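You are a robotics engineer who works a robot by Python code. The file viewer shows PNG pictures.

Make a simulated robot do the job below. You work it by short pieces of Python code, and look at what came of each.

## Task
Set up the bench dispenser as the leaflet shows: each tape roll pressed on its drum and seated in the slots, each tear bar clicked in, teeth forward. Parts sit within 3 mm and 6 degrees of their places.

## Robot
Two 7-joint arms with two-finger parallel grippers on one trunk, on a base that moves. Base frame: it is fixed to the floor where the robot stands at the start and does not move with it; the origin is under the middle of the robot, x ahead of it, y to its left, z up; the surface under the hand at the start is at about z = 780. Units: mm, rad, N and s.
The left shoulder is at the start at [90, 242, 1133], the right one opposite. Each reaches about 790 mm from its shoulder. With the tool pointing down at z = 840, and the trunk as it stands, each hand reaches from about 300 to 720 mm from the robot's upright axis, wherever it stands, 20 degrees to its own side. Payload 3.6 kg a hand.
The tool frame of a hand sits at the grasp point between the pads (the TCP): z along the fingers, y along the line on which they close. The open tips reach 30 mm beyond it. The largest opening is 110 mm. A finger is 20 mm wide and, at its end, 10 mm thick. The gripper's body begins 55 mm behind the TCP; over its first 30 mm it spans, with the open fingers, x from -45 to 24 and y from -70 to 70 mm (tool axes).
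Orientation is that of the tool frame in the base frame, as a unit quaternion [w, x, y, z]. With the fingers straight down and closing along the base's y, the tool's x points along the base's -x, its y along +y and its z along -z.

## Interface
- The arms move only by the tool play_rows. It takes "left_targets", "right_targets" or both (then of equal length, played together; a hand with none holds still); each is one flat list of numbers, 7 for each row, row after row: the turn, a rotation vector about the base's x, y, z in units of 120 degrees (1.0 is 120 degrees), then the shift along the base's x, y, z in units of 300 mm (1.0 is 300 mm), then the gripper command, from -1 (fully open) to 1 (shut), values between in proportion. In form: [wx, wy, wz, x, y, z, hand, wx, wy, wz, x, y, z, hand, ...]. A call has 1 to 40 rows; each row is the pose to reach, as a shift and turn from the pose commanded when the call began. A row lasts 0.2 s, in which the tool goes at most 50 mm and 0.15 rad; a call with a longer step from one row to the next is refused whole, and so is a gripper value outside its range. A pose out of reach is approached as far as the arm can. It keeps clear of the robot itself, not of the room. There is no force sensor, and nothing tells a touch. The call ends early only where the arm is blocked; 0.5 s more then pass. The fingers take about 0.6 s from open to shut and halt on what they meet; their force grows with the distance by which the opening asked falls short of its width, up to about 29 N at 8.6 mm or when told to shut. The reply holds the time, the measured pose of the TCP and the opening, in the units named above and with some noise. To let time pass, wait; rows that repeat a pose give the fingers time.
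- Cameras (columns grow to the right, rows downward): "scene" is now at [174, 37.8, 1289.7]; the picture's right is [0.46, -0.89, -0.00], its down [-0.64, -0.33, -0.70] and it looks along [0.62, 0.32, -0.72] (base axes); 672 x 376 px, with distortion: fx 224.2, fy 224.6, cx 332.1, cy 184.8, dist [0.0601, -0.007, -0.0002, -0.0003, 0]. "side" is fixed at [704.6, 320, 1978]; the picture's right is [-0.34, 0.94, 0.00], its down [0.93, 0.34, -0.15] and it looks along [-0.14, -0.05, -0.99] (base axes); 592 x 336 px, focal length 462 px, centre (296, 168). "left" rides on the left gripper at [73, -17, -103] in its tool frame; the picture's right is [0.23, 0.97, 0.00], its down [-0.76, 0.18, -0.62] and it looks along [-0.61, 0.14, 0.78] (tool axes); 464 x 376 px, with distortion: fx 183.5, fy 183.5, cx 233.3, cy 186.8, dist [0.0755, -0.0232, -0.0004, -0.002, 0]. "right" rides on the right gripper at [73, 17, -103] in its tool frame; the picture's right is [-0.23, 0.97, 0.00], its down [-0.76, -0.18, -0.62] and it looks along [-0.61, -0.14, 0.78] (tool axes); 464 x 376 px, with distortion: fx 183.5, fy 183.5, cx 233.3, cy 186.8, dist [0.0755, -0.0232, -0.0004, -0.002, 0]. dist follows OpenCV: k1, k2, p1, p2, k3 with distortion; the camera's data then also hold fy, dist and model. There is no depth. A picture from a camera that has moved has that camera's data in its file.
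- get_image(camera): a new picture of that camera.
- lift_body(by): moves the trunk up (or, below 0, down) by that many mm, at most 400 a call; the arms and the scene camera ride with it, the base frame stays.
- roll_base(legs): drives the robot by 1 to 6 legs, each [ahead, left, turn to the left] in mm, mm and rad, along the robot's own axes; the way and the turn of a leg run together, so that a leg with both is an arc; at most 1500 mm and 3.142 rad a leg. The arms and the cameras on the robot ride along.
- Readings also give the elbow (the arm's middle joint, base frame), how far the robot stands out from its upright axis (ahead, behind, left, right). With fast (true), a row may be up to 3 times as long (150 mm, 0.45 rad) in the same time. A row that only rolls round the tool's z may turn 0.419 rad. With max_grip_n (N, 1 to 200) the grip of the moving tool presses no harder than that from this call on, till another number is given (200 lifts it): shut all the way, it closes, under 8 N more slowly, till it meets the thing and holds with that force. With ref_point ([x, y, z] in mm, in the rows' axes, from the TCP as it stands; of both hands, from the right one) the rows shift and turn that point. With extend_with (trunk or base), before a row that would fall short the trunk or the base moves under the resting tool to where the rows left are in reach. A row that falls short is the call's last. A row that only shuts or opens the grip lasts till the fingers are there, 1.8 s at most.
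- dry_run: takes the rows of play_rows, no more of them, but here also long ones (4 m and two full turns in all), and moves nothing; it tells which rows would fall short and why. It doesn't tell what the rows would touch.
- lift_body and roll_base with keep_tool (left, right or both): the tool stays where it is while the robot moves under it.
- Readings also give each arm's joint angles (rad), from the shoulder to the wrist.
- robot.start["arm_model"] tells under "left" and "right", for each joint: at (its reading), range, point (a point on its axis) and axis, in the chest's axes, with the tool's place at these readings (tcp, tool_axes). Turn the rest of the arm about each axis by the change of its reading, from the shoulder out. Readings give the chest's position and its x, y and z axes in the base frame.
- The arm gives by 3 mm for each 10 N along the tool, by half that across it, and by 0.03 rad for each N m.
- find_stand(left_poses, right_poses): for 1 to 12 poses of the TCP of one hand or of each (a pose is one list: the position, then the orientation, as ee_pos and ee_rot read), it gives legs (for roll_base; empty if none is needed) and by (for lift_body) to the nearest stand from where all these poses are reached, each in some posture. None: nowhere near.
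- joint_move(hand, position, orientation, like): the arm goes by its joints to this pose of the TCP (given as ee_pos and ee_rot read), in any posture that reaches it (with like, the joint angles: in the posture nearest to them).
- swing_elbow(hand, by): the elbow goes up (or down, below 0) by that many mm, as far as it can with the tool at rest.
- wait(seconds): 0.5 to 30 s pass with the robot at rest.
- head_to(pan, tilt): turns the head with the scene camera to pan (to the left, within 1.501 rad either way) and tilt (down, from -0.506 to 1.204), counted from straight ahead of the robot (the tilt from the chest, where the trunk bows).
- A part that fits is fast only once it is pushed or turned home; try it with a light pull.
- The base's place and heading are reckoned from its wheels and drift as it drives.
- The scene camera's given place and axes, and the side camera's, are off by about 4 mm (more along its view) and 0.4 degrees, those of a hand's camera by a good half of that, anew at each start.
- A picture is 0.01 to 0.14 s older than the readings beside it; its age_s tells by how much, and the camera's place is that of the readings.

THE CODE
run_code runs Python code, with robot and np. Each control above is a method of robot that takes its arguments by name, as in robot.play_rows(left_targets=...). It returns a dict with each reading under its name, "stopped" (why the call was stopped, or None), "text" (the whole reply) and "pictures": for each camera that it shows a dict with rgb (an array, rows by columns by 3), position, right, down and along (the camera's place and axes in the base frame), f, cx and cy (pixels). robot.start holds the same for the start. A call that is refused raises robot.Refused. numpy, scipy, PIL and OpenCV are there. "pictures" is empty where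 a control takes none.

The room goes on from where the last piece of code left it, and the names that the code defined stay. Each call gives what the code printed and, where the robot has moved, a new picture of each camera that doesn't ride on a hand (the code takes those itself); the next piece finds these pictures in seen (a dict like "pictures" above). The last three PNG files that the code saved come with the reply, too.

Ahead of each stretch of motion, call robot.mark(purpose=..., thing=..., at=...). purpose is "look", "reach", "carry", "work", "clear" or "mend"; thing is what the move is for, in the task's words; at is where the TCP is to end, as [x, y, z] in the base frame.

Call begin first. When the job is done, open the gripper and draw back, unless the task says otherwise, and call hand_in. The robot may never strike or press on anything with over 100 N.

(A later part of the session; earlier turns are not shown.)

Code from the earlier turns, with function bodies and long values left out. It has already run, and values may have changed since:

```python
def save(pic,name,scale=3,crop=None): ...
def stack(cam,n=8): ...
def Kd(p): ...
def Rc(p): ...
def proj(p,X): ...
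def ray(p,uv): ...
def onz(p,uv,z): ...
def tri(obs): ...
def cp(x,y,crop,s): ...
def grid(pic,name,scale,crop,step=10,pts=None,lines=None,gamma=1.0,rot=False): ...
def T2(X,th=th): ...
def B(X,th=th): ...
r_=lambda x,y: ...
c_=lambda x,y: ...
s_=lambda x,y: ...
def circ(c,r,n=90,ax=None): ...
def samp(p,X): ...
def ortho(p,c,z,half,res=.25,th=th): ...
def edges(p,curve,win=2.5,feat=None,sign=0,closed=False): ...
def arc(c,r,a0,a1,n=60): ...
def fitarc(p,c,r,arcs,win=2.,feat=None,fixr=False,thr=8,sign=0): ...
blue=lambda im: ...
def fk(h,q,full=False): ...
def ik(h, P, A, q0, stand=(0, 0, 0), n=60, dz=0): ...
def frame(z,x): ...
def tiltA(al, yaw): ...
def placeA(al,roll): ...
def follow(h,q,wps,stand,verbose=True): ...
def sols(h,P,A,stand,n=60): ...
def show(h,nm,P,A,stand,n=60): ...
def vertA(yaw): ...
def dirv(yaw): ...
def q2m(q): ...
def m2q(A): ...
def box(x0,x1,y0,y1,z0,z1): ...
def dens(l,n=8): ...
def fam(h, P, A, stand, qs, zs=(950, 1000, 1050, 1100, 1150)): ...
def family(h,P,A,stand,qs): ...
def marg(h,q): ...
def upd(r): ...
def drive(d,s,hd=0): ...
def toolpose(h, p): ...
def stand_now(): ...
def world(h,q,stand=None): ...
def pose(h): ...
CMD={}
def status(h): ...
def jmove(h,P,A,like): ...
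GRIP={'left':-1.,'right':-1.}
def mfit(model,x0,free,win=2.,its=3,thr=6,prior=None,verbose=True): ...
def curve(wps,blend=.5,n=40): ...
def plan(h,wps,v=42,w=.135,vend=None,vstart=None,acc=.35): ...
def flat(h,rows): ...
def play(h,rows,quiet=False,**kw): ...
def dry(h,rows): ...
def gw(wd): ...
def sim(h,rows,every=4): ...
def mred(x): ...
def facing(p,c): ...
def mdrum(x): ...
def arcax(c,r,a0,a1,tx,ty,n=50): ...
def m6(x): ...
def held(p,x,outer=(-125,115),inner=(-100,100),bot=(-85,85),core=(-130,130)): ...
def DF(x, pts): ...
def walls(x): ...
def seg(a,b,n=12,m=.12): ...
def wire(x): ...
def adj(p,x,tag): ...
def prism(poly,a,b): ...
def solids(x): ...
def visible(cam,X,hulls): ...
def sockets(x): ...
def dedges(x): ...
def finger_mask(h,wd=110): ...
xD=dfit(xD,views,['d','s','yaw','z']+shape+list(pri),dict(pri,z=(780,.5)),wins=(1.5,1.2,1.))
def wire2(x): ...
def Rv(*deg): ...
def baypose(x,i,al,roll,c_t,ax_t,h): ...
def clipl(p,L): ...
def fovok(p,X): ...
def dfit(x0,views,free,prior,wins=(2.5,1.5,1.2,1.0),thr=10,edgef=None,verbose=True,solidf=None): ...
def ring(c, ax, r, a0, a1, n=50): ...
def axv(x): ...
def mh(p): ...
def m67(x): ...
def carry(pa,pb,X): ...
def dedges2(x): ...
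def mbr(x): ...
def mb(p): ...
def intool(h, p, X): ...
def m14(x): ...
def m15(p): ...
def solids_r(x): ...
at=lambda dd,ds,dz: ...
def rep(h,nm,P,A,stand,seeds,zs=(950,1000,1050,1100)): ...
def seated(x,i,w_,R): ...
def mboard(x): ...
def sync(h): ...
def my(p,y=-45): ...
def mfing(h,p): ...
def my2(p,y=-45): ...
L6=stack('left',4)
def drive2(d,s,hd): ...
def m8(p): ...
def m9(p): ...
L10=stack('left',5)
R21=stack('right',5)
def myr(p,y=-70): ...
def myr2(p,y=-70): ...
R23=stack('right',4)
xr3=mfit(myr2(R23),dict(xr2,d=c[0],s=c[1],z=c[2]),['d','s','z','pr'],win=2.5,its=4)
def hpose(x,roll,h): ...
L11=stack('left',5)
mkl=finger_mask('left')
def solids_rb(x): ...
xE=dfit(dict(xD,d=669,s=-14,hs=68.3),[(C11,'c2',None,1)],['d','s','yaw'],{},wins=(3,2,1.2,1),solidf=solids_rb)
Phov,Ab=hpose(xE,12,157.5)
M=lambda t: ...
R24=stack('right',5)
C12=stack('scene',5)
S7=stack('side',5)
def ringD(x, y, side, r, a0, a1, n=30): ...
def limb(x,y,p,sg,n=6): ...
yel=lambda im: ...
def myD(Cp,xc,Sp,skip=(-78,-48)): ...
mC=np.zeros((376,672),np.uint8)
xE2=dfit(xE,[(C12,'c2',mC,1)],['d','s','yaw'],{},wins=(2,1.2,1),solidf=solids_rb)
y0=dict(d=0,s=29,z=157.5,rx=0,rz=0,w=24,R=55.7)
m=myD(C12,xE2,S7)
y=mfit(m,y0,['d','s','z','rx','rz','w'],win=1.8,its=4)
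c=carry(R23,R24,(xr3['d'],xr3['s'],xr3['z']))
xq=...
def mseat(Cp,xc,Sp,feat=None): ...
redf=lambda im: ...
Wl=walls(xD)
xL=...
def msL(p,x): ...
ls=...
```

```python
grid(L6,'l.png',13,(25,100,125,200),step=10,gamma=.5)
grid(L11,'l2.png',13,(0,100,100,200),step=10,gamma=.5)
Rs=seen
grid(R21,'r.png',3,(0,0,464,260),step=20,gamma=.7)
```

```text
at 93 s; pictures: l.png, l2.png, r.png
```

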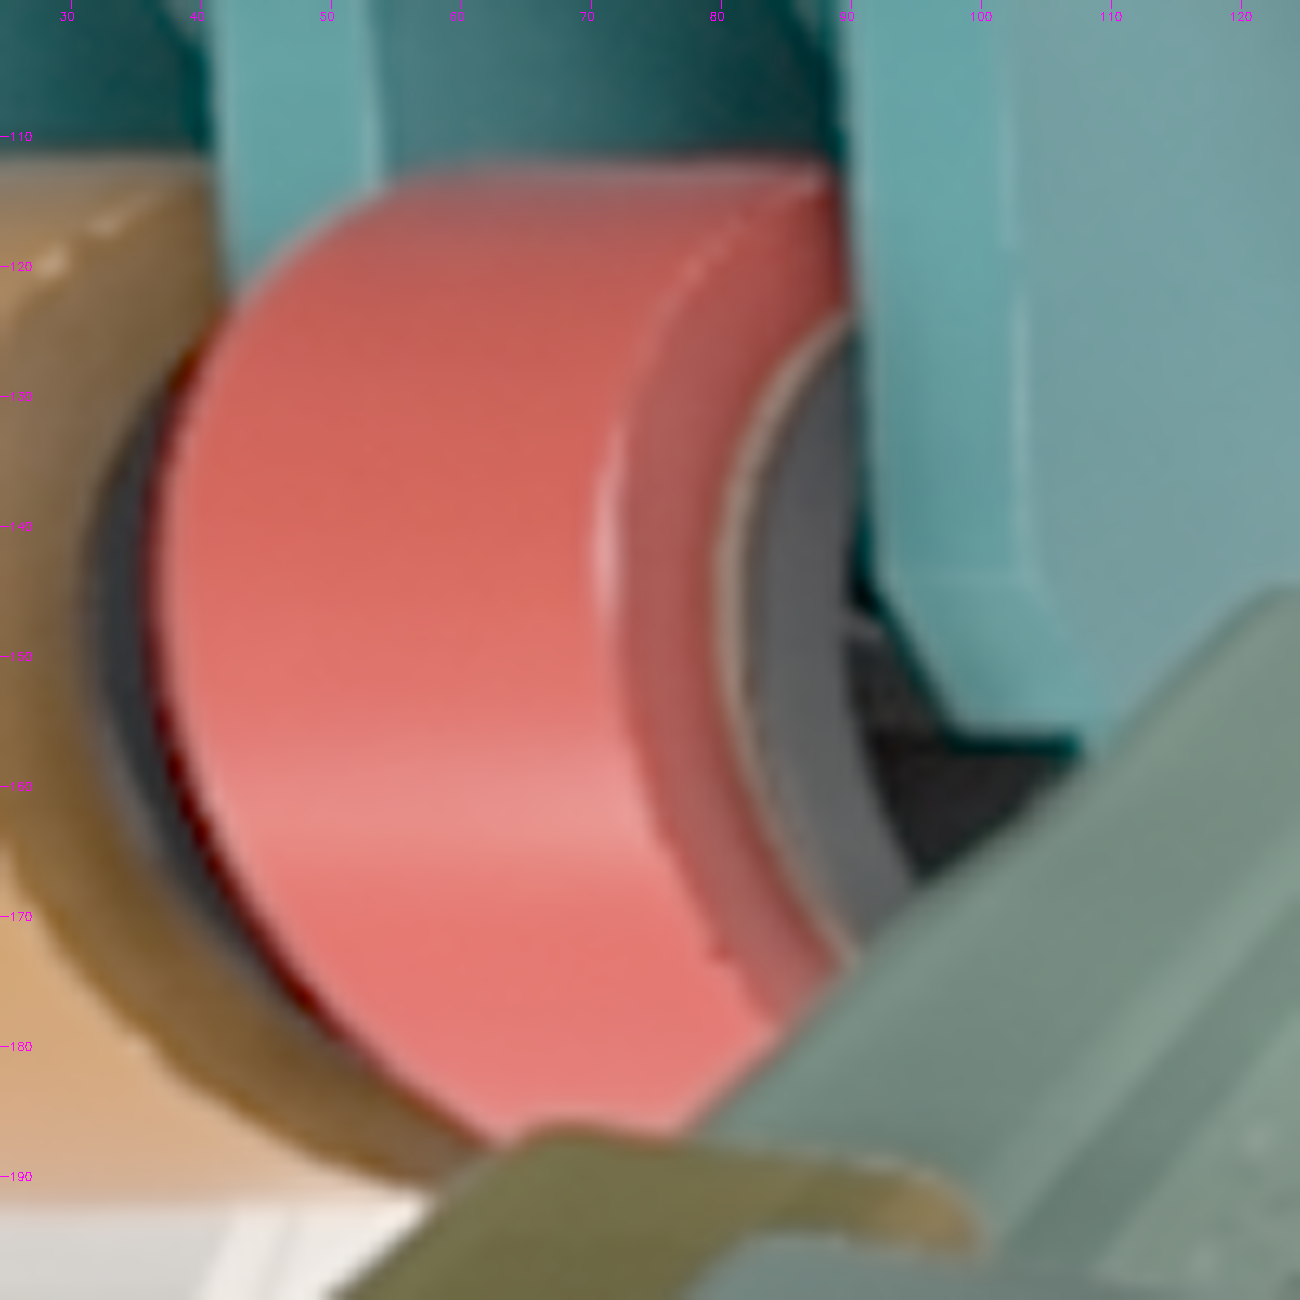

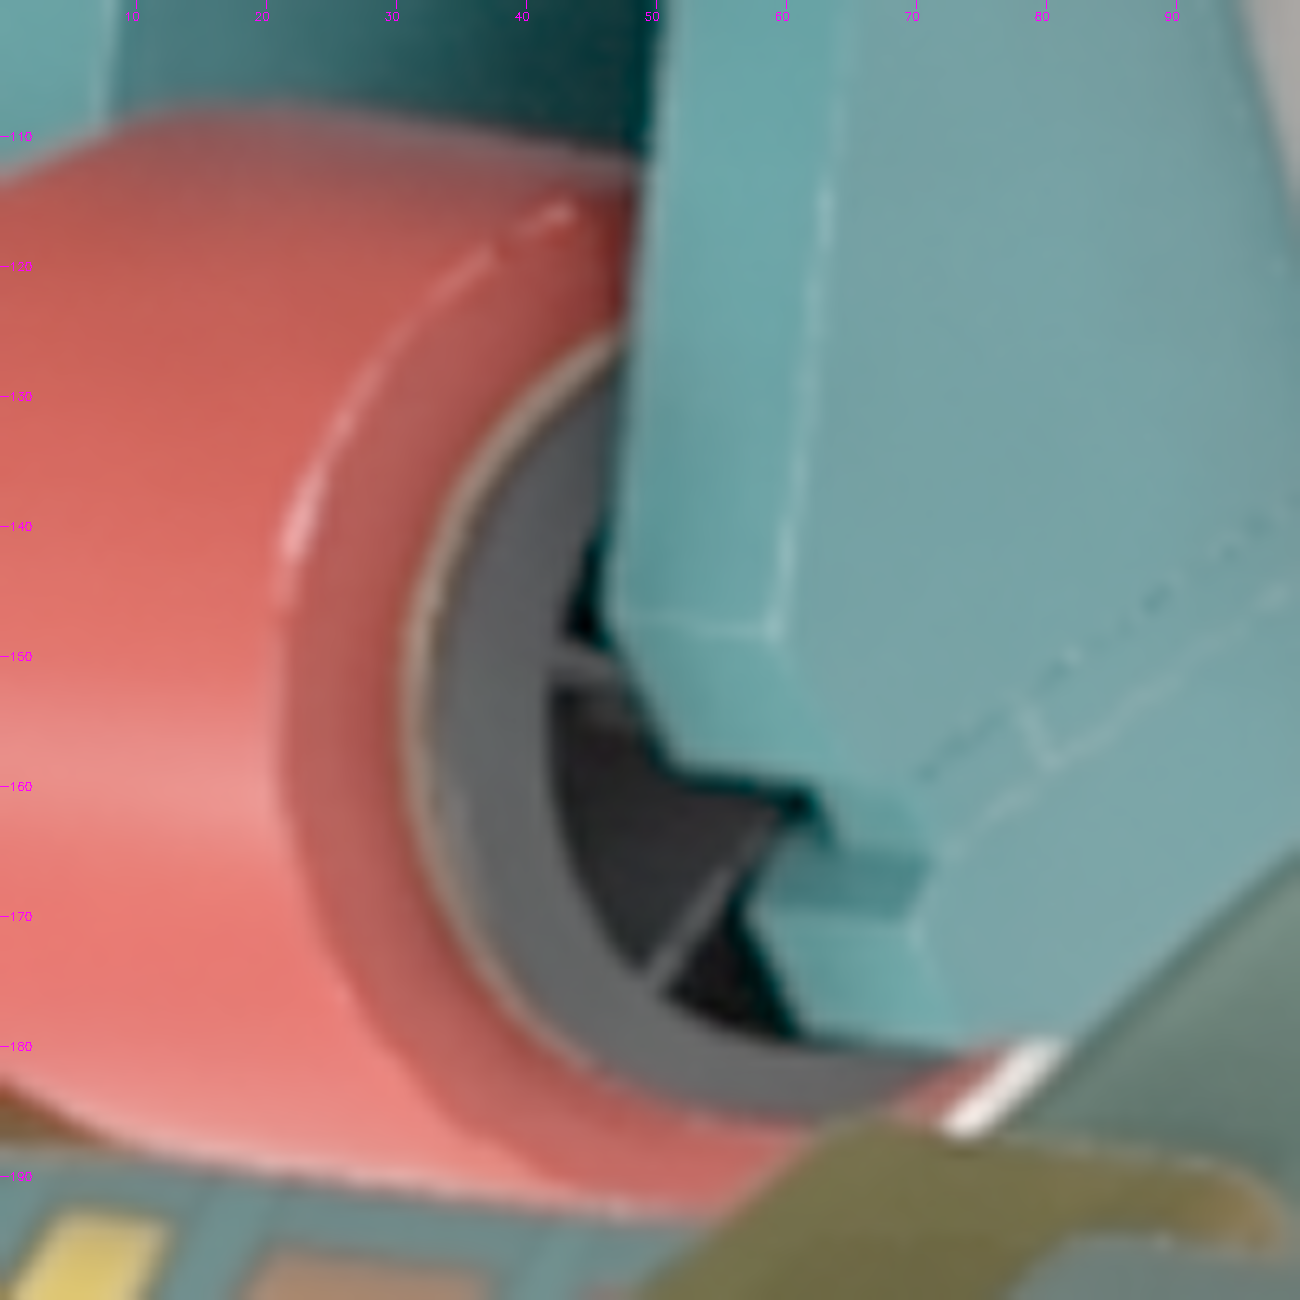

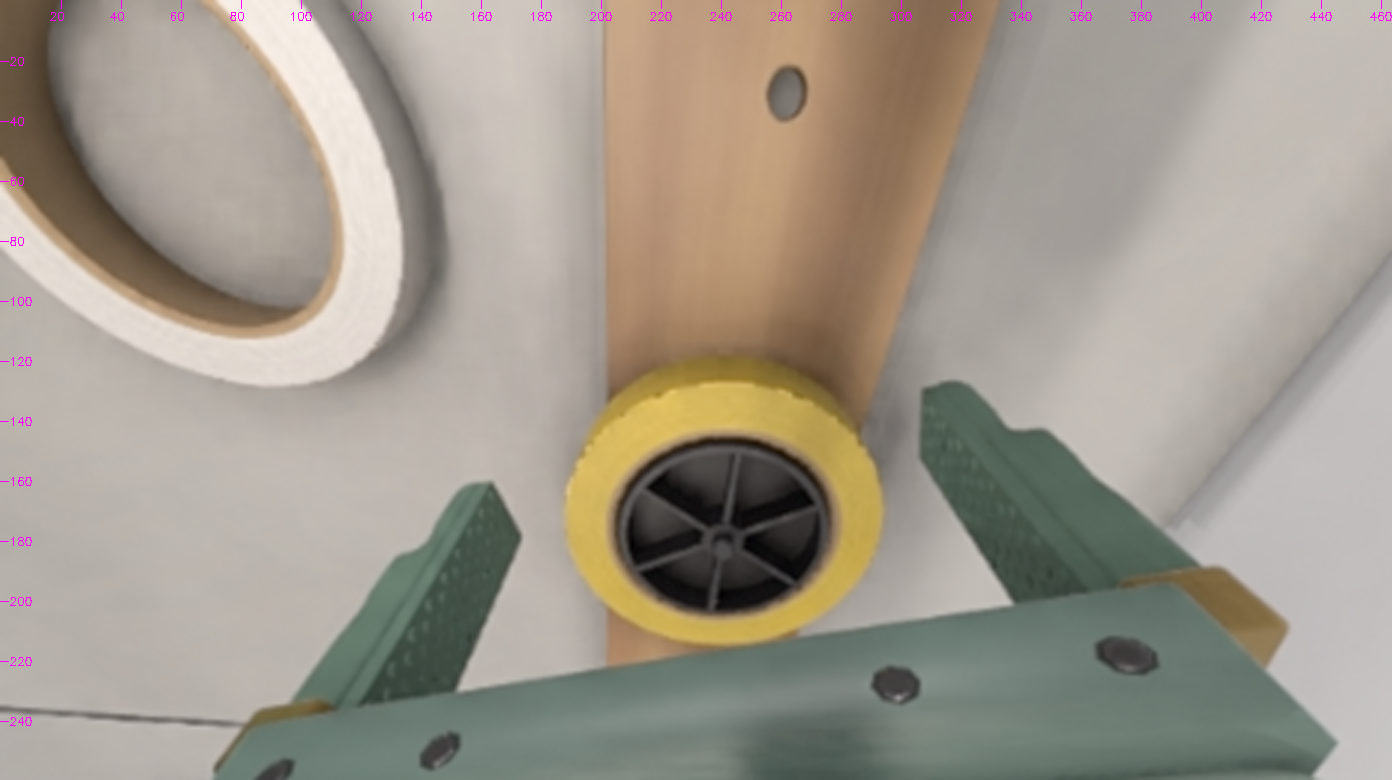

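```python
x6L=dfit(dict(xD,d=671,s=-17,hs=68.3),[(L6,'_',finger_mask('left',109),1)],['d','s','yaw','z'],{'yaw':(-.6,.5),'z':(779,2)},wins=(5,3,2,1.2,1),solidf=solids_rb)
x11L=dfit(dict(xD,d=671,s=-15,z=779,hs=68.3),[(L11,'_',mkl,1)],['d','s','yaw','z'],{'yaw':(-.6,.5),'z':(779,2)},wins=(5,3,2,1.2,1),solidf=solids_rb)
def mfl(y):
    M=[]; z=dict(y,s=0,rx=0,rz=0)
    for p,x,a in((L6,x6L,(-40,25)),(L11,x11L,(-35,45))):
        M+=[(p,ringD(x,z,y['sf'],52.3,a[0]-10,a[1])),(p,ringD(x,z,y['sf'],41.98,a[0],a[1])),(p,ringD(x,z,y['so'],34.1,-10,a[1]+5,20))]
    return M
yf=dict(d=0,z=72,sf=163,so=167.3)
yf=mfit(mfl,yf,['d','z','sf','so'],win=1.5,its=4); print('left wall face',Wl[3][0])
def mfb(y):
    z=dict(y,s=0,rx=0,rz=0); return [(L6,ringD(x6L,z,y['sf'],53.4,-55,40)),(L6,ringD(x6L,z,y['si'],41.6,-25,25))]
yb=mfit(mfb,dict(d=0,z=72,sf=109.3,si=109.5),['d','sf','si'],win=1.5,its=4); print('wall face',Wl[2][0])
grid(L6,'l.png',11,(15,100,125,200),step=10,gamma=.5,lines=[m[1] for m in mfl(yf)+mfb(yb) if m[0] is L6]+clipl(L6,wire2(x6L)))
grid(L11,'l2.png',11,(0,100,100,200),step=10,gamma=.5,lines=[m[1] for m in mfl(yf) if m[0] is L11]+clipl(L11,wire2(x11L)))
```

```text
{'d': 673.95, 's': -20.95, 'yaw': -0.85, 'z': 778.38} rms 0.37 [132]
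{'d': 672.67, 's': -18.85, 'yaw': -0.52, 'z': 779.22} rms 0.39 [96]
{'d': (0.6, 1.0), 'z': (70.31, 1.1), 'sf': (161.9, 1.2), 'so': (166.18, 1.08)} rms 0.28 115
left wall face 168.93099782380528
{'d': (0.45, 0.41), 'sf': (109.39, 0.27), 'si': (110.1, 0.31)} rms 0.35 53
wall face 112.62066521587019
at 93 s; pictures: l.png, l2.png
```

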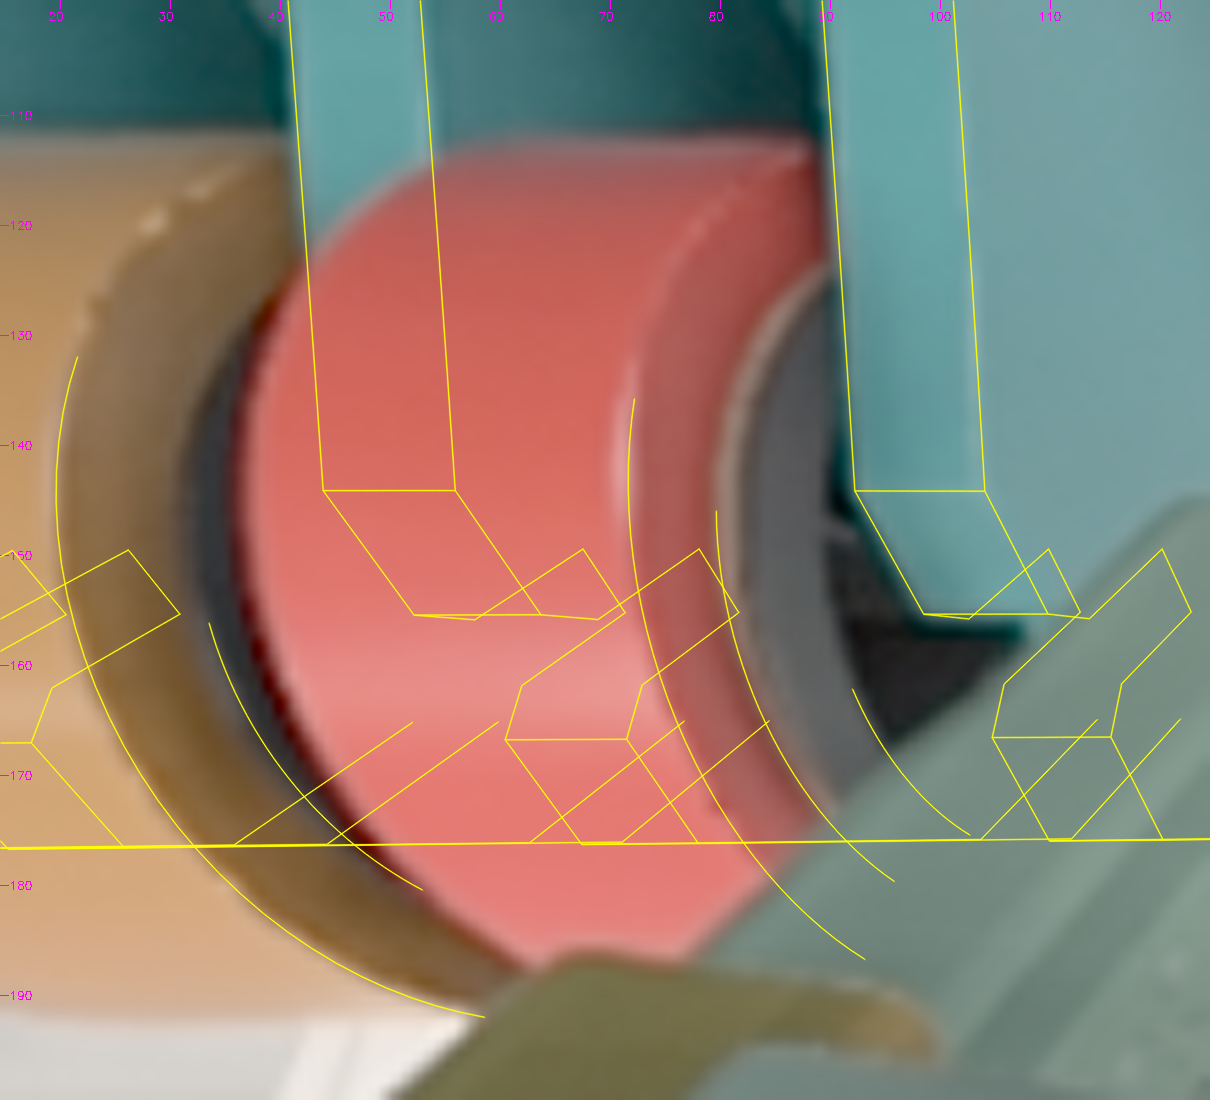

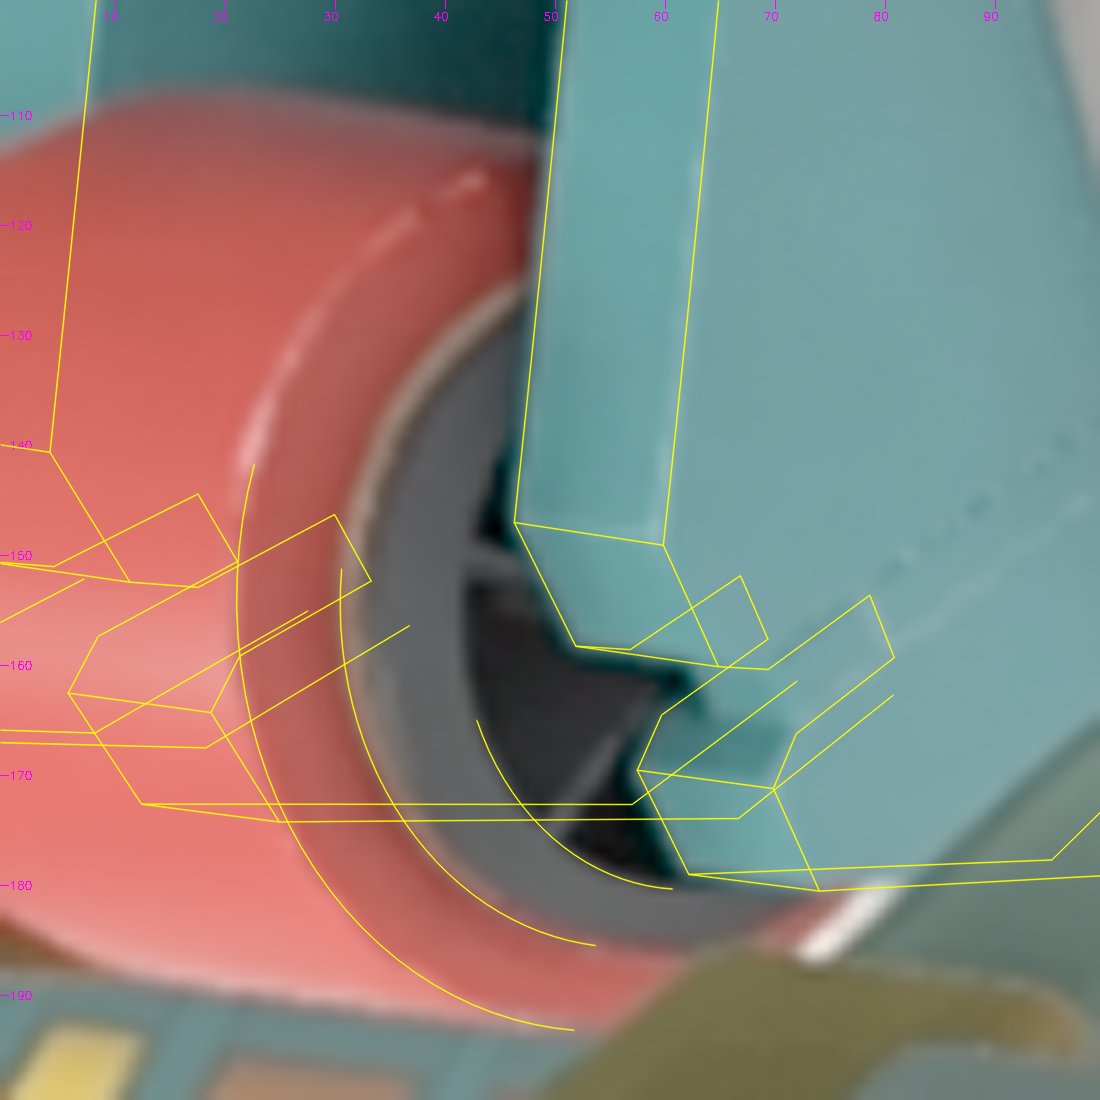

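```python
at=lambda dd,ds,dz:(Phov+[dd,ds,dz],Ab,1)
rows=[at(.5,-.3,-3),at(.7,-.4,-9),at(.7,-.4,-15),at(.7,-.4,-20),at(.7,-.3,-24),at(.7,.4,-27),at(.7,.6,-30),at(.7,.5,-33),at(.7,.4,-35)]
play('right',rows)
C13=stack('scene',5); S8=stack('side',5); R25=stack('right',4)
m=myD(C13,xE2,S8); y2=mfit(lambda y:[q for i,q in enumerate(m(y)) if i not in(1,4,6)],dict(y,z=y['z']-34),['d','s','z'],win=2,its=4)
grid(adj(C13,xD,'c2'),'c1.png',12,(265,190,345,285),gamma=.7,lines=[q[1] for q in m(y2) if q[0]['f']<300])
grid(R25,'r.png',4,(120,60,360,240),step=20,gamma=.6)
```

```text
t=95.1 right P=[670.58 -11.61 921.5 ] w=107.3 q=[ 0.82  0.68 -0.98  1.78 -0.95  0.83 -1.53] elbow=[ 460. -400.  928.] chest z 1134.2
   err pos [-0.41 -0.95  0.47] rot(deg) [ 0.2  -0.31 -0.13]
{'d': (0.84, 0.53), 's': (28.42, 0.13), 'z': (118.18, 0.83)} rms 0.27 134
at 95 s; pictures: scene, side, c1.png, r.png
```

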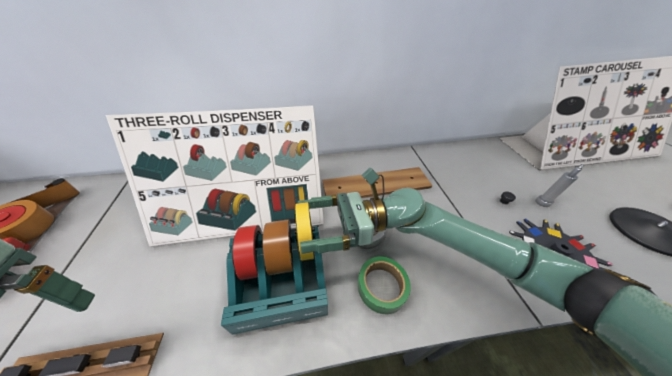

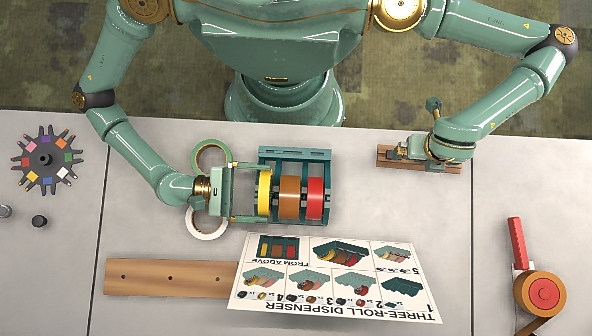

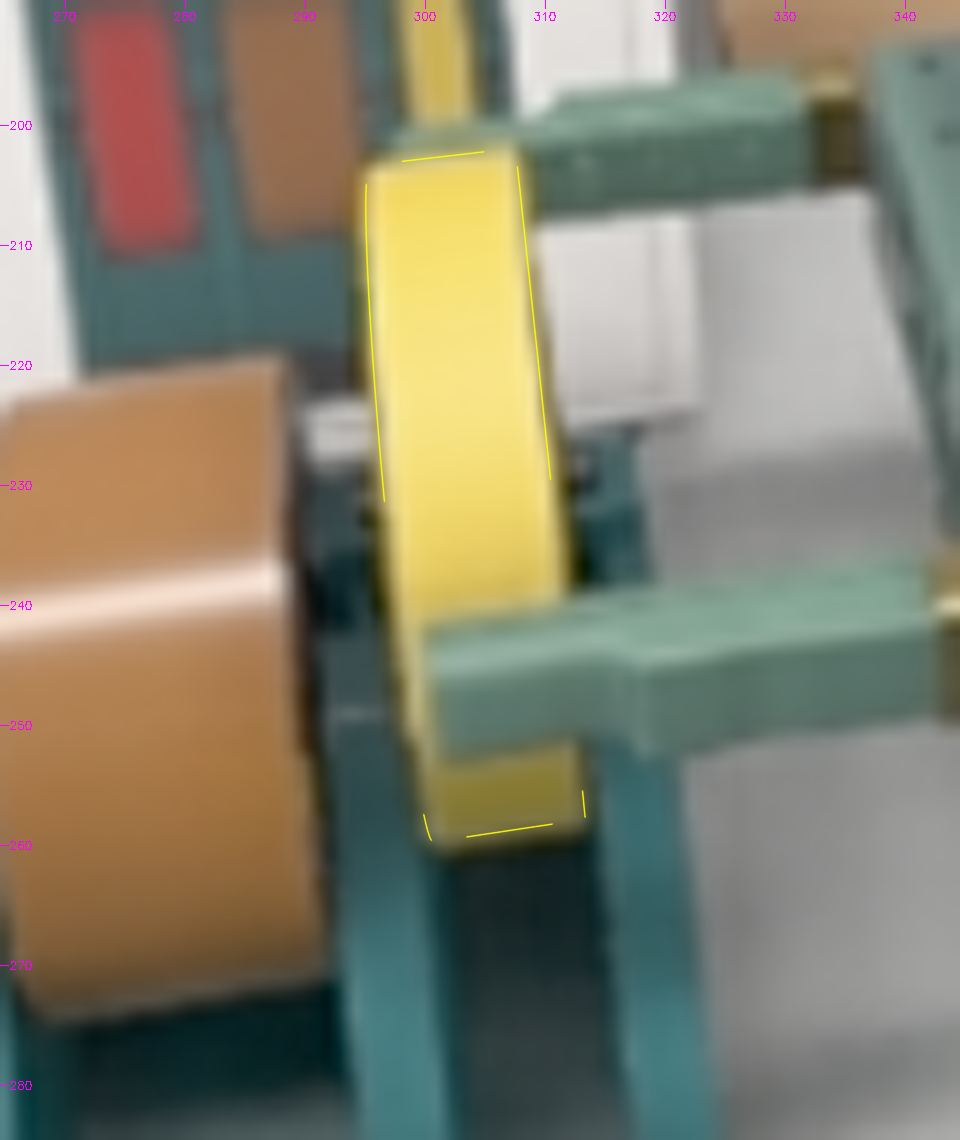

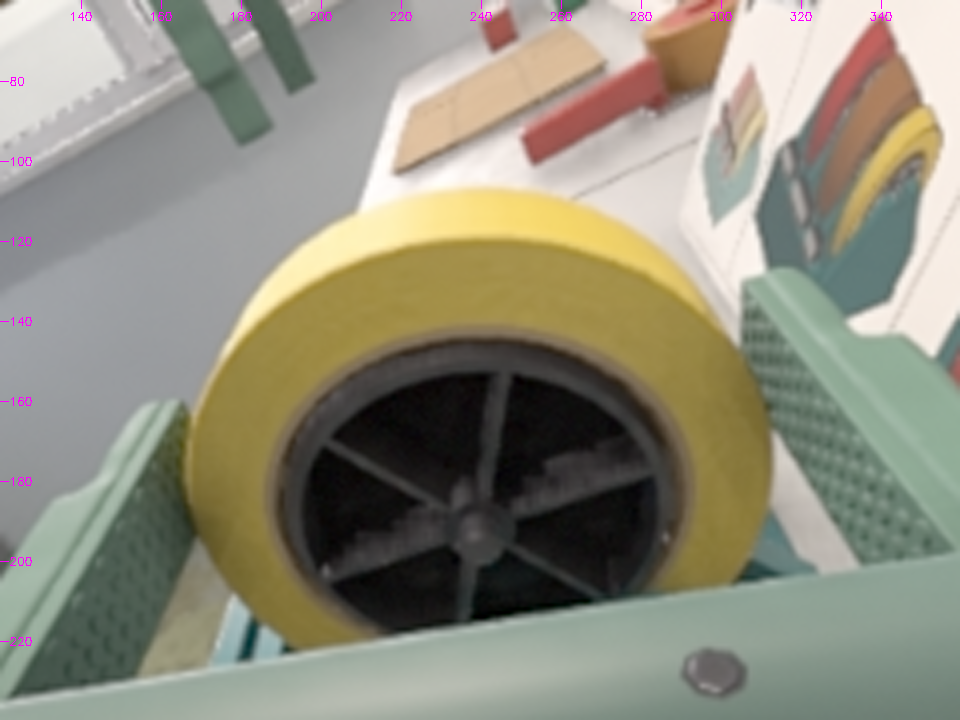

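```python
rows=plan('right',[at(.6,.6,-42),at(.6,.6,-84)],v=9,vend=(4,8))
robot.mark(purpose='carry',thing='yellow tape roll seated in the right slots',at=B(rows[-1][0]).tolist())
play('right',rows)
C14=stack('scene',5); S9=stack('side',5); R26=stack('right',4)
m=myD(C14,xE2,S9); y3=mfit(lambda y:[q for i,q in enumerate(m(y)) if i not in(1,4)],dict(y,z=72),['d','s','z'],win=2,its=4)
grid(adj(C14,xD,'c2'),'c1.png',12,(265,205,345,300),gamma=.7,lines=[q[1] for q in m(y3) if q[0]['f']<300])
c=carry(R23,R26,(xr3['d'],xr3['s'],xr3['z'])); print(c)
xF=dfit(dict(xE2,d=669,s=-20,z=782),[(R26,'_',finger_mask('right',107),1)],['d','s','z'],{},wins=(4,3,2),solidf=lambda x:solids_rb(x)+[DF(x,[(56*np.cos(a),s,72+56*np.sin(a)) for a in np.linspace(0,6.28,24) for s in(16,41)])],thr=6)
grid(R26,'r.png',5,(120,60,360,240),step=20,gamma=.6,lines=clipl(R26,wire2(xF)))
```

```text
t=97.4 right P=[672.89 -11.6  872.7 ] w=107.6 q=[ 0.75  0.62 -0.97  1.64 -0.95  0.91 -1.7 ] elbow=[ 451. -385.  912.] chest z 1134.2
   err pos [ 2.   -1.15  0.67] rot(deg) [ 0.21 -0.49 -0.31]
{'d': (-0.12, 0.53), 's': (28.44, 0.13), 'z': (72.84, 0.95)} rms 0.28 143
[670.49  -1.42 855.17]
{'d': 672.7, 's': -22.92, 'z': 784.2} rms 0.66 [44]
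at 97 s; pictures: scene, side, c1.png, r.png
```

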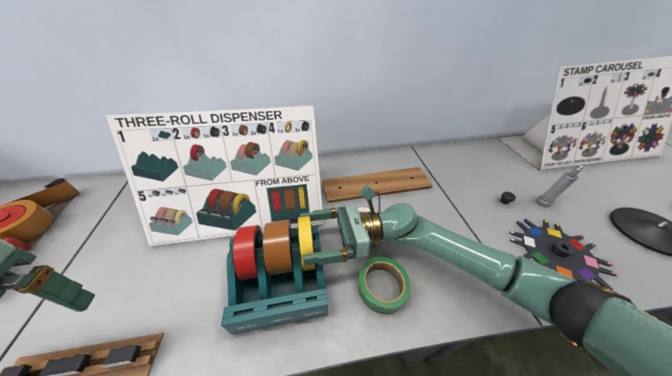

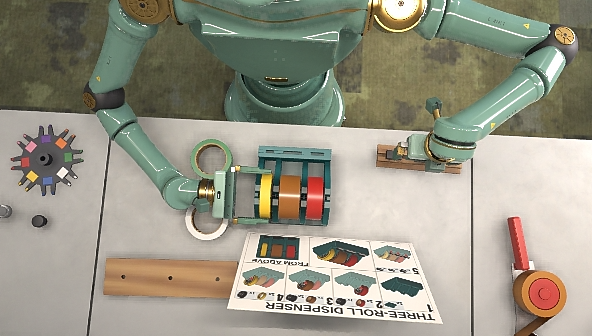

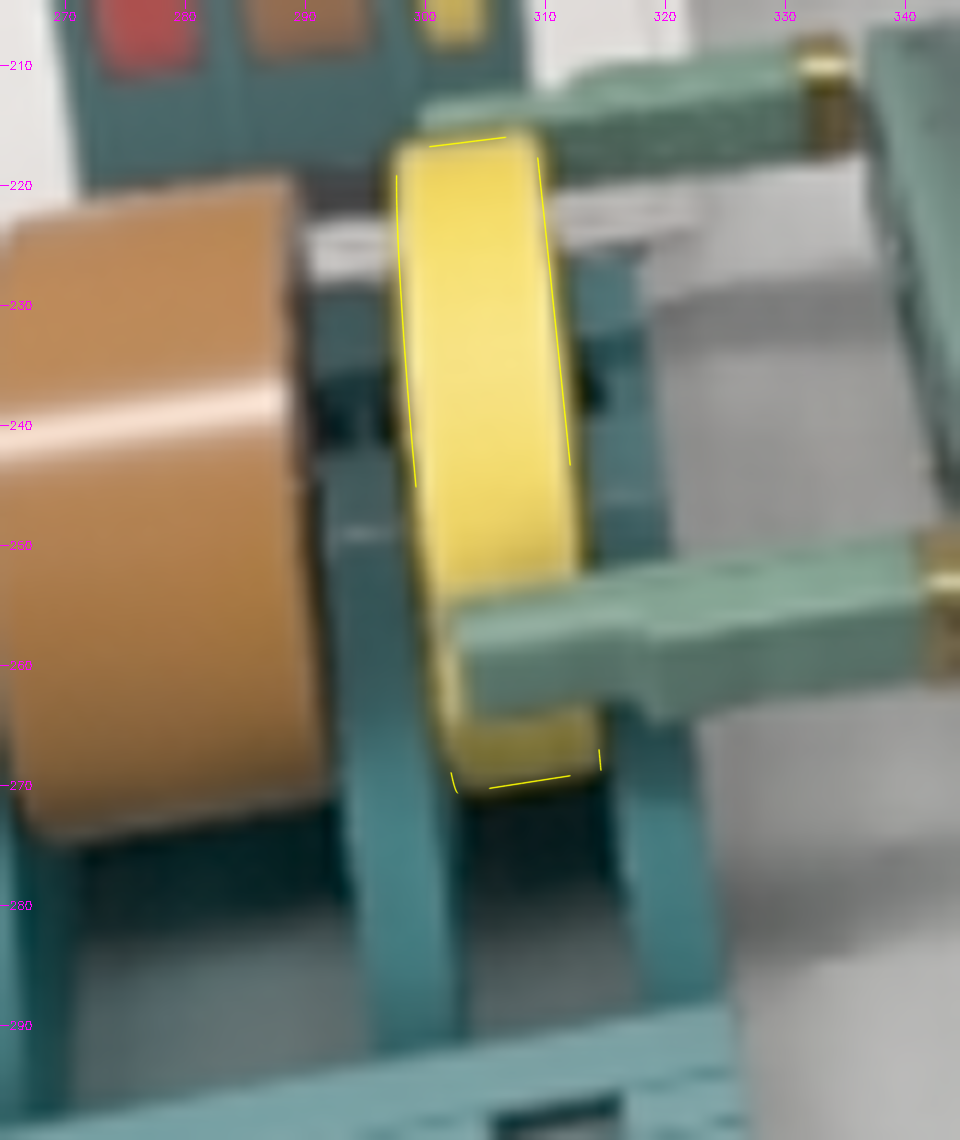

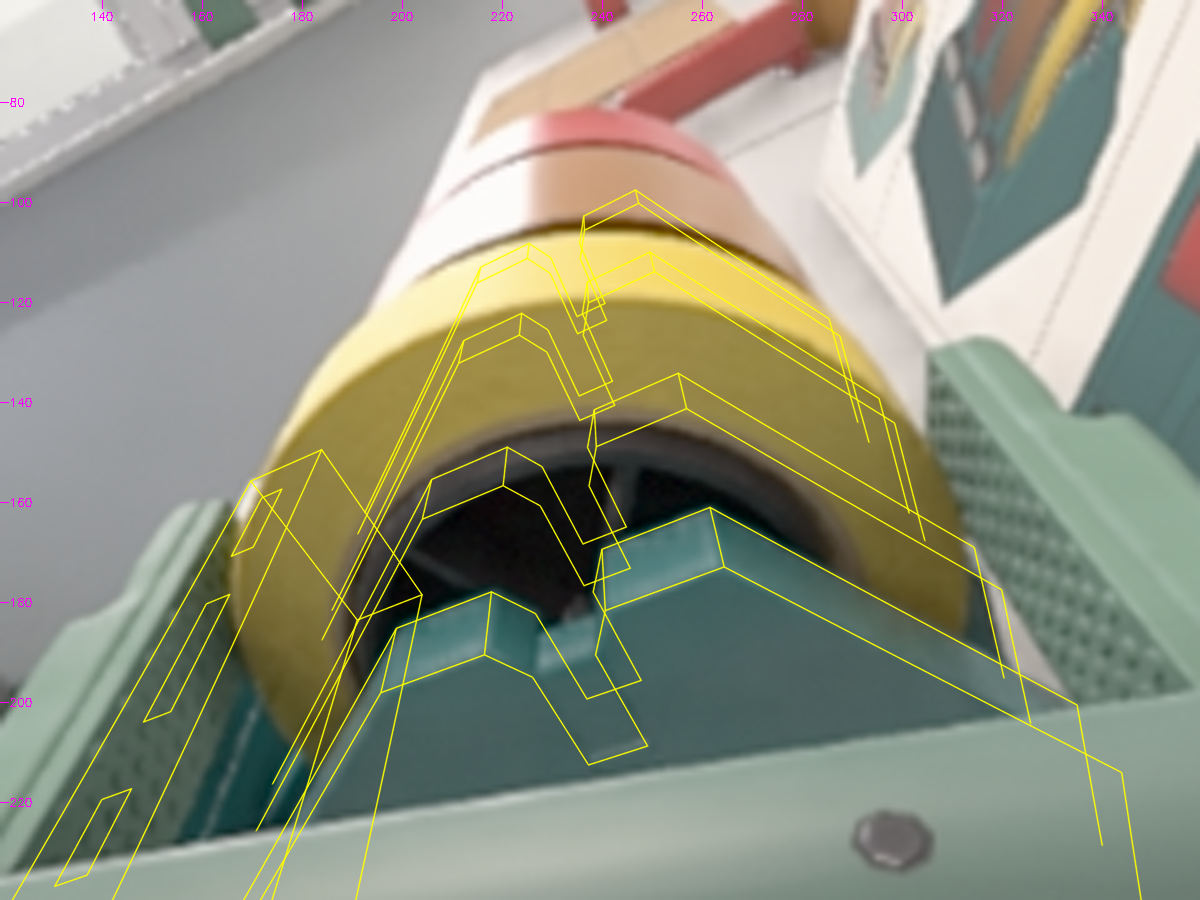

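```python
print(status('right')); print(status('left'))
print(CMD, GRIP)
```

```text
t=97.4 right P=[672.89 -11.6  872.7 ] w=107.6 q=[ 0.75  0.62 -0.97  1.64 -0.95  0.91 -1.7 ] elbow=[ 451. -385.  912.] chest z 1134.2
   err pos [ 2.   -1.15  0.67] rot(deg) [ 0.21 -0.49 -0.31]
None
t=97.4 left P=[581.36 361.96 978.5 ] w=109.9 q=[ 1.35  1.45 -0.97  2.34  2.41 -2.16  1.61] elbow=[ 387.  566. 1123.] chest z 1134.2
   err pos [ 0.34  0.42 -0.3 ] rot(deg) [ 0.34 -0.06  0.17]
None
{'right': (array([670.89, -10.46, 872.03]), array([[ 0.21,  0.98,  0.01],
       [-0.  , -0.01,  1.  ],
       [ 0.98, -0.21,  0.  ]])), 'left': (array([581.02, 361.54, 978.8 ]), array([[-1.  ,  0.06,  0.  ],
       [ 0.06,  1.  ,  0.  ],
       [ 0.  ,  0.  , -1.  ]]))} {'left': np.float64(-1.0), 'right': np.float64(1.0)}
at 97 s; pictures: none, as the robot has not moved
```

```python
C20=stack('scene',6); S20=stack('side',6); R20=stack('right',6); L20=stack('left',6)
grid(C20,'a.png',2,(0,0,672,376),step=50)
grid(R20,'b.png',2.5,(0,0,464,376),step=50)
grid(L20,'c.png',2.5,(0,0,464,376),step=50)
print(Phov, Ab)
```

```text
[670.29 -11.06 956.03] [[ 0.21  0.98  0.01]
 [-0.   -0.01  1.  ]
 [ 0.98 -0.21  0.  ]]
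at 97 s; pictures: a.png, b.png, c.png
```

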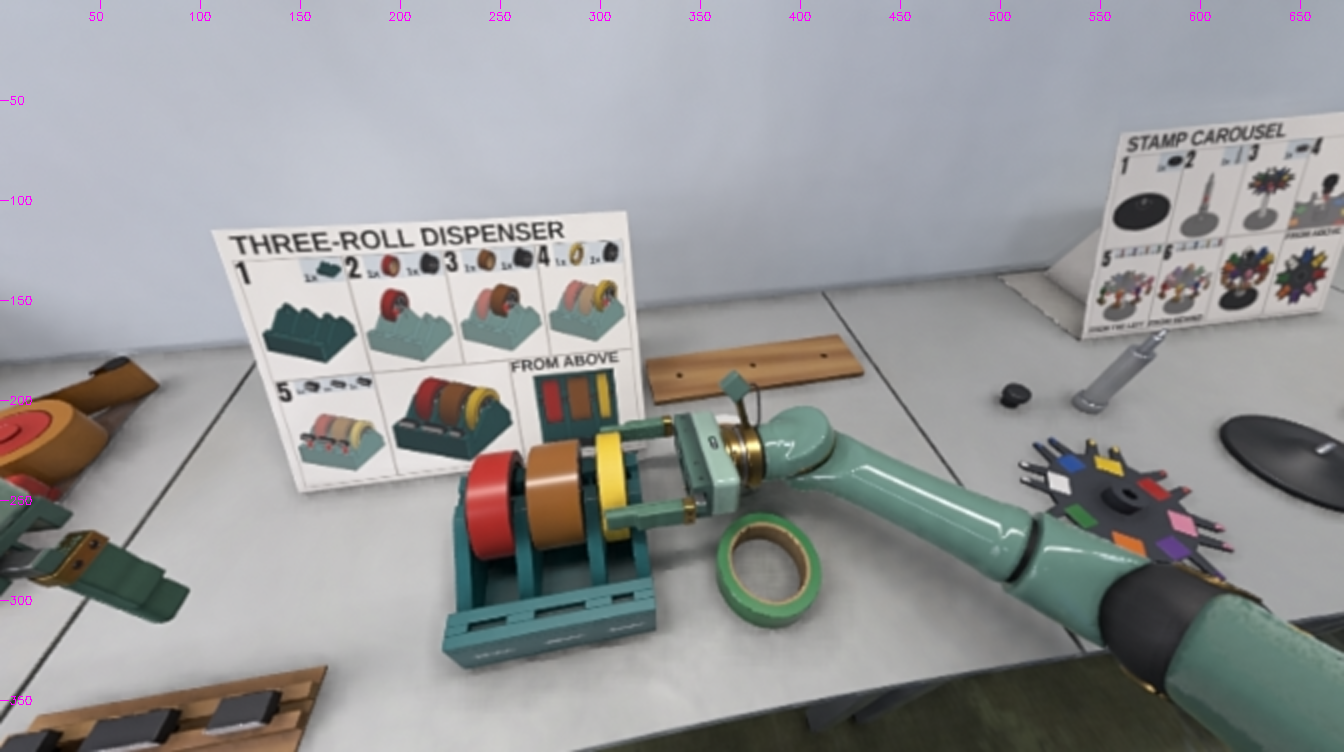

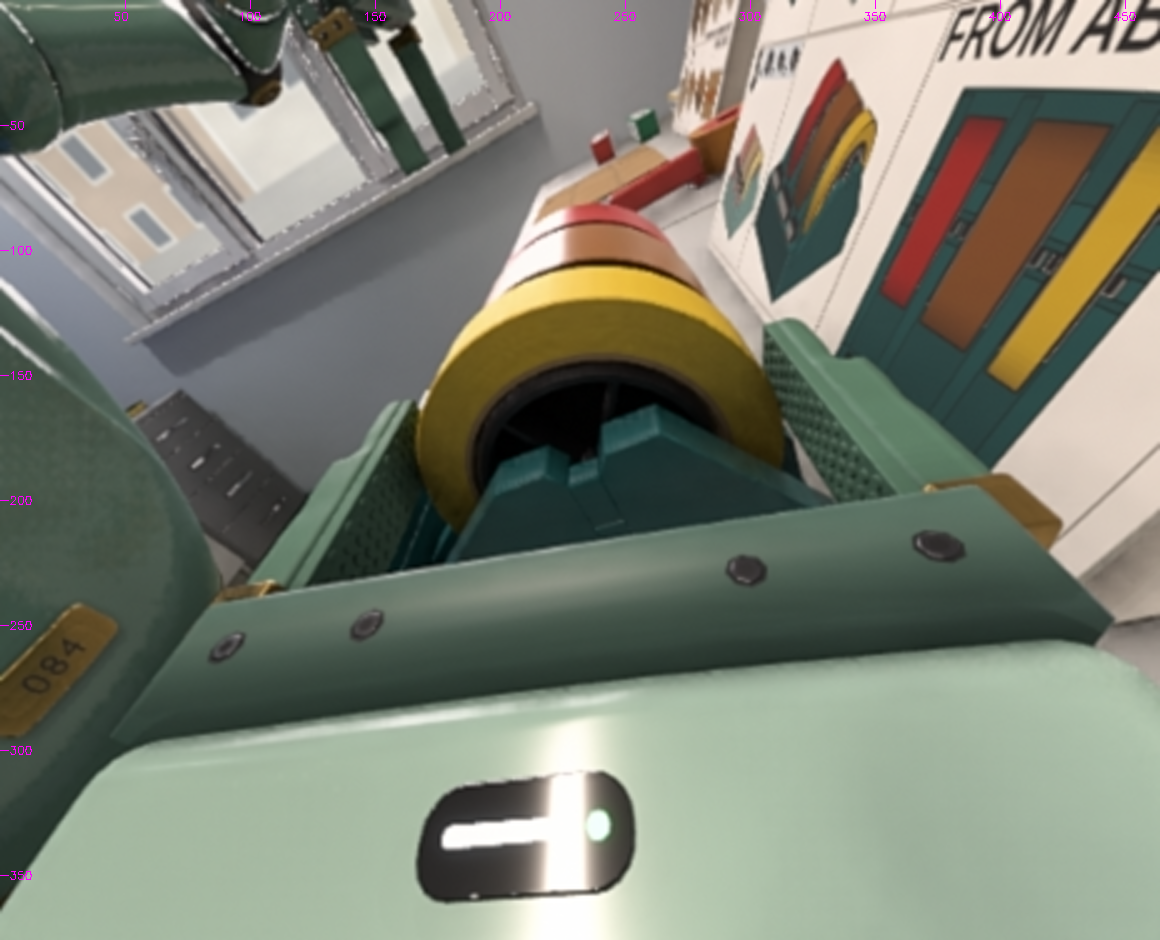

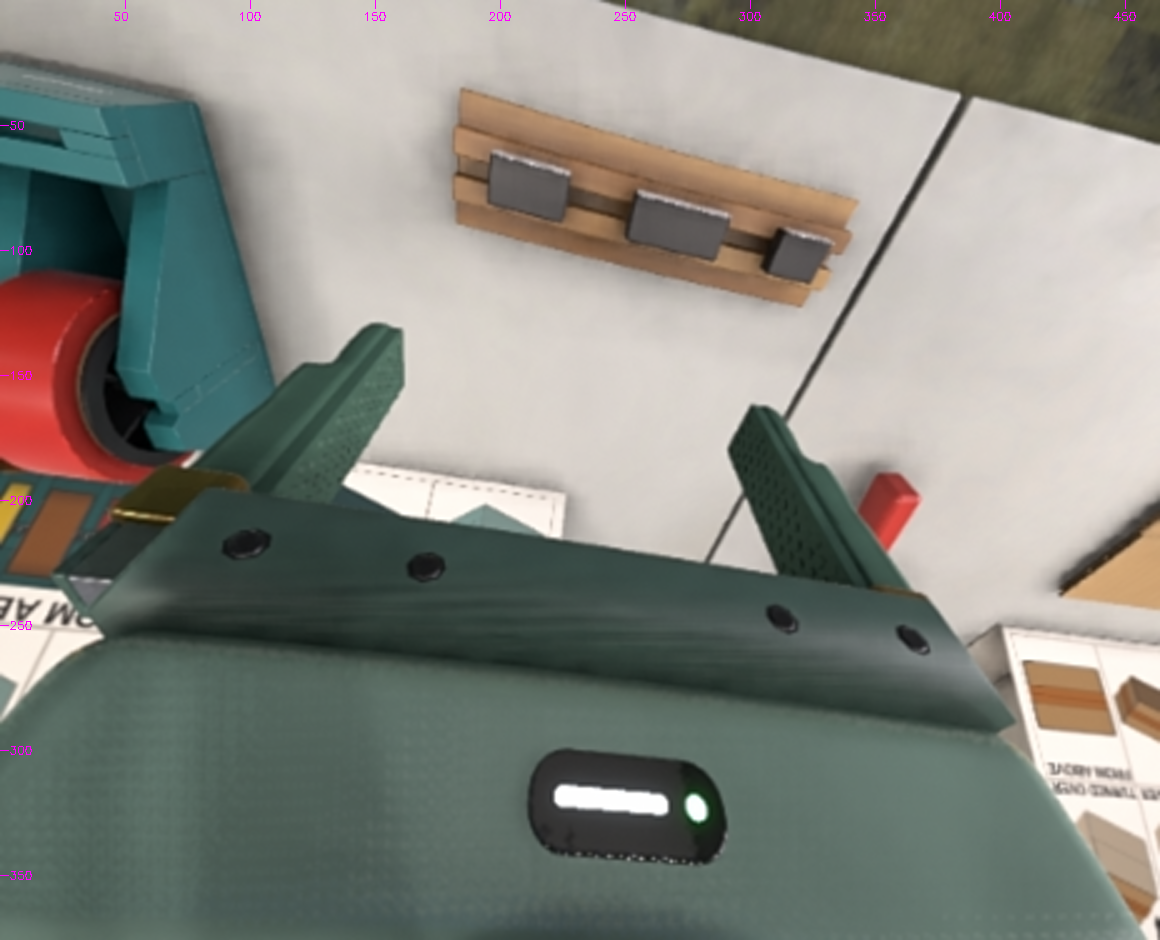

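```python
P0=CMD['right'][0].copy(); ux=Ab[:,0]
Ppark=np.array([605,-160,950.])
rows_open=[(P0,Ab,-1)]
g0=GRIP['right']; GRIP['right']=-1
rows=plan('right',[(P0+24*ux,Ab,-1,8),(P0+48*ux+[0,-50,0],Ab,-1,25),(Ppark,Ab,-1)],vstart=(8,14))
GRIP['right']=g0
for r_ in rows: print(r_[0].round(1))
sim('right',rows,3)
print(dry('right',rows_open+rows))
```

```text
[672.4 -10.5 879.2]
[674.  -10.5 886.5]
[676.5 -17.  898.5]
[678.9 -41.5 910. ]
[669.7 -74.8 923.4]
[ 647.2 -104.7  932.8]
[ 626.1 -132.4  941.4]
[ 611.9 -151.   947.2]
[ 605. -160.  950.]
2 [677. -17. 899.] 0.0 [ 0.79  0.65 -0.97  1.7  -0.95  0.9  -1.63] [ 455. -395.  924.]
5 [ 647. -105.  933.] 0.0 [ 0.69  0.93 -0.84  1.86 -0.84  1.01 -1.69] [ 408. -459.  962.]
8 [ 605. -160.  950.] 0.0 [ 0.52  1.15 -0.71  1.99 -0.7   1.08 -1.83] [ 359. -498. 1003.]
10 rows: every row is in reach
None
at 97 s; pictures: scene, side
```

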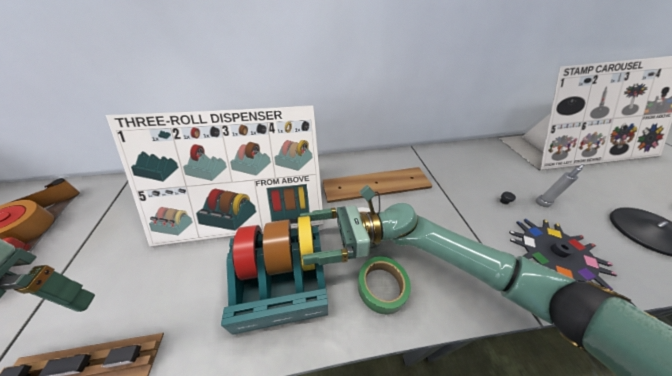

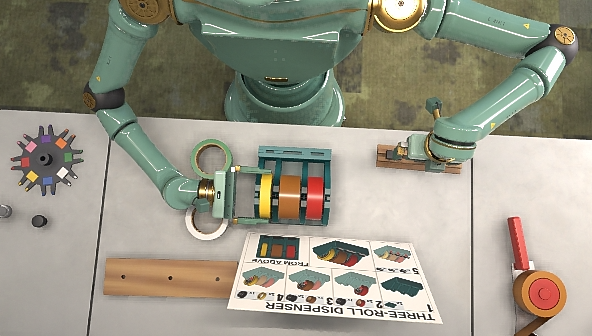

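```python
robot.mark(purpose='clear',thing='yellow tape roll',at=B(Ppark).tolist())
play('right',rows_open)
R21=stack('right',6)
grid(R20,'a.png',5,(140,70,360,230),step=20)
grid(R21,'b.png',5,(140,70,360,230),step=20)
```

```text
t=97.7 right P=[673.14 -11.47 871.8 ] w=109.9 q=[ 0.75  0.62 -0.97  1.64 -0.95  0.91 -1.7 ] elbow=[ 449. -386.  910.] chest z 1134.2
   err pos [ 2.25 -1.02 -0.23] rot(deg) [ 0.37 -0.17 -0.33]
at 98 s; pictures: scene, side, a.png, b.png
```

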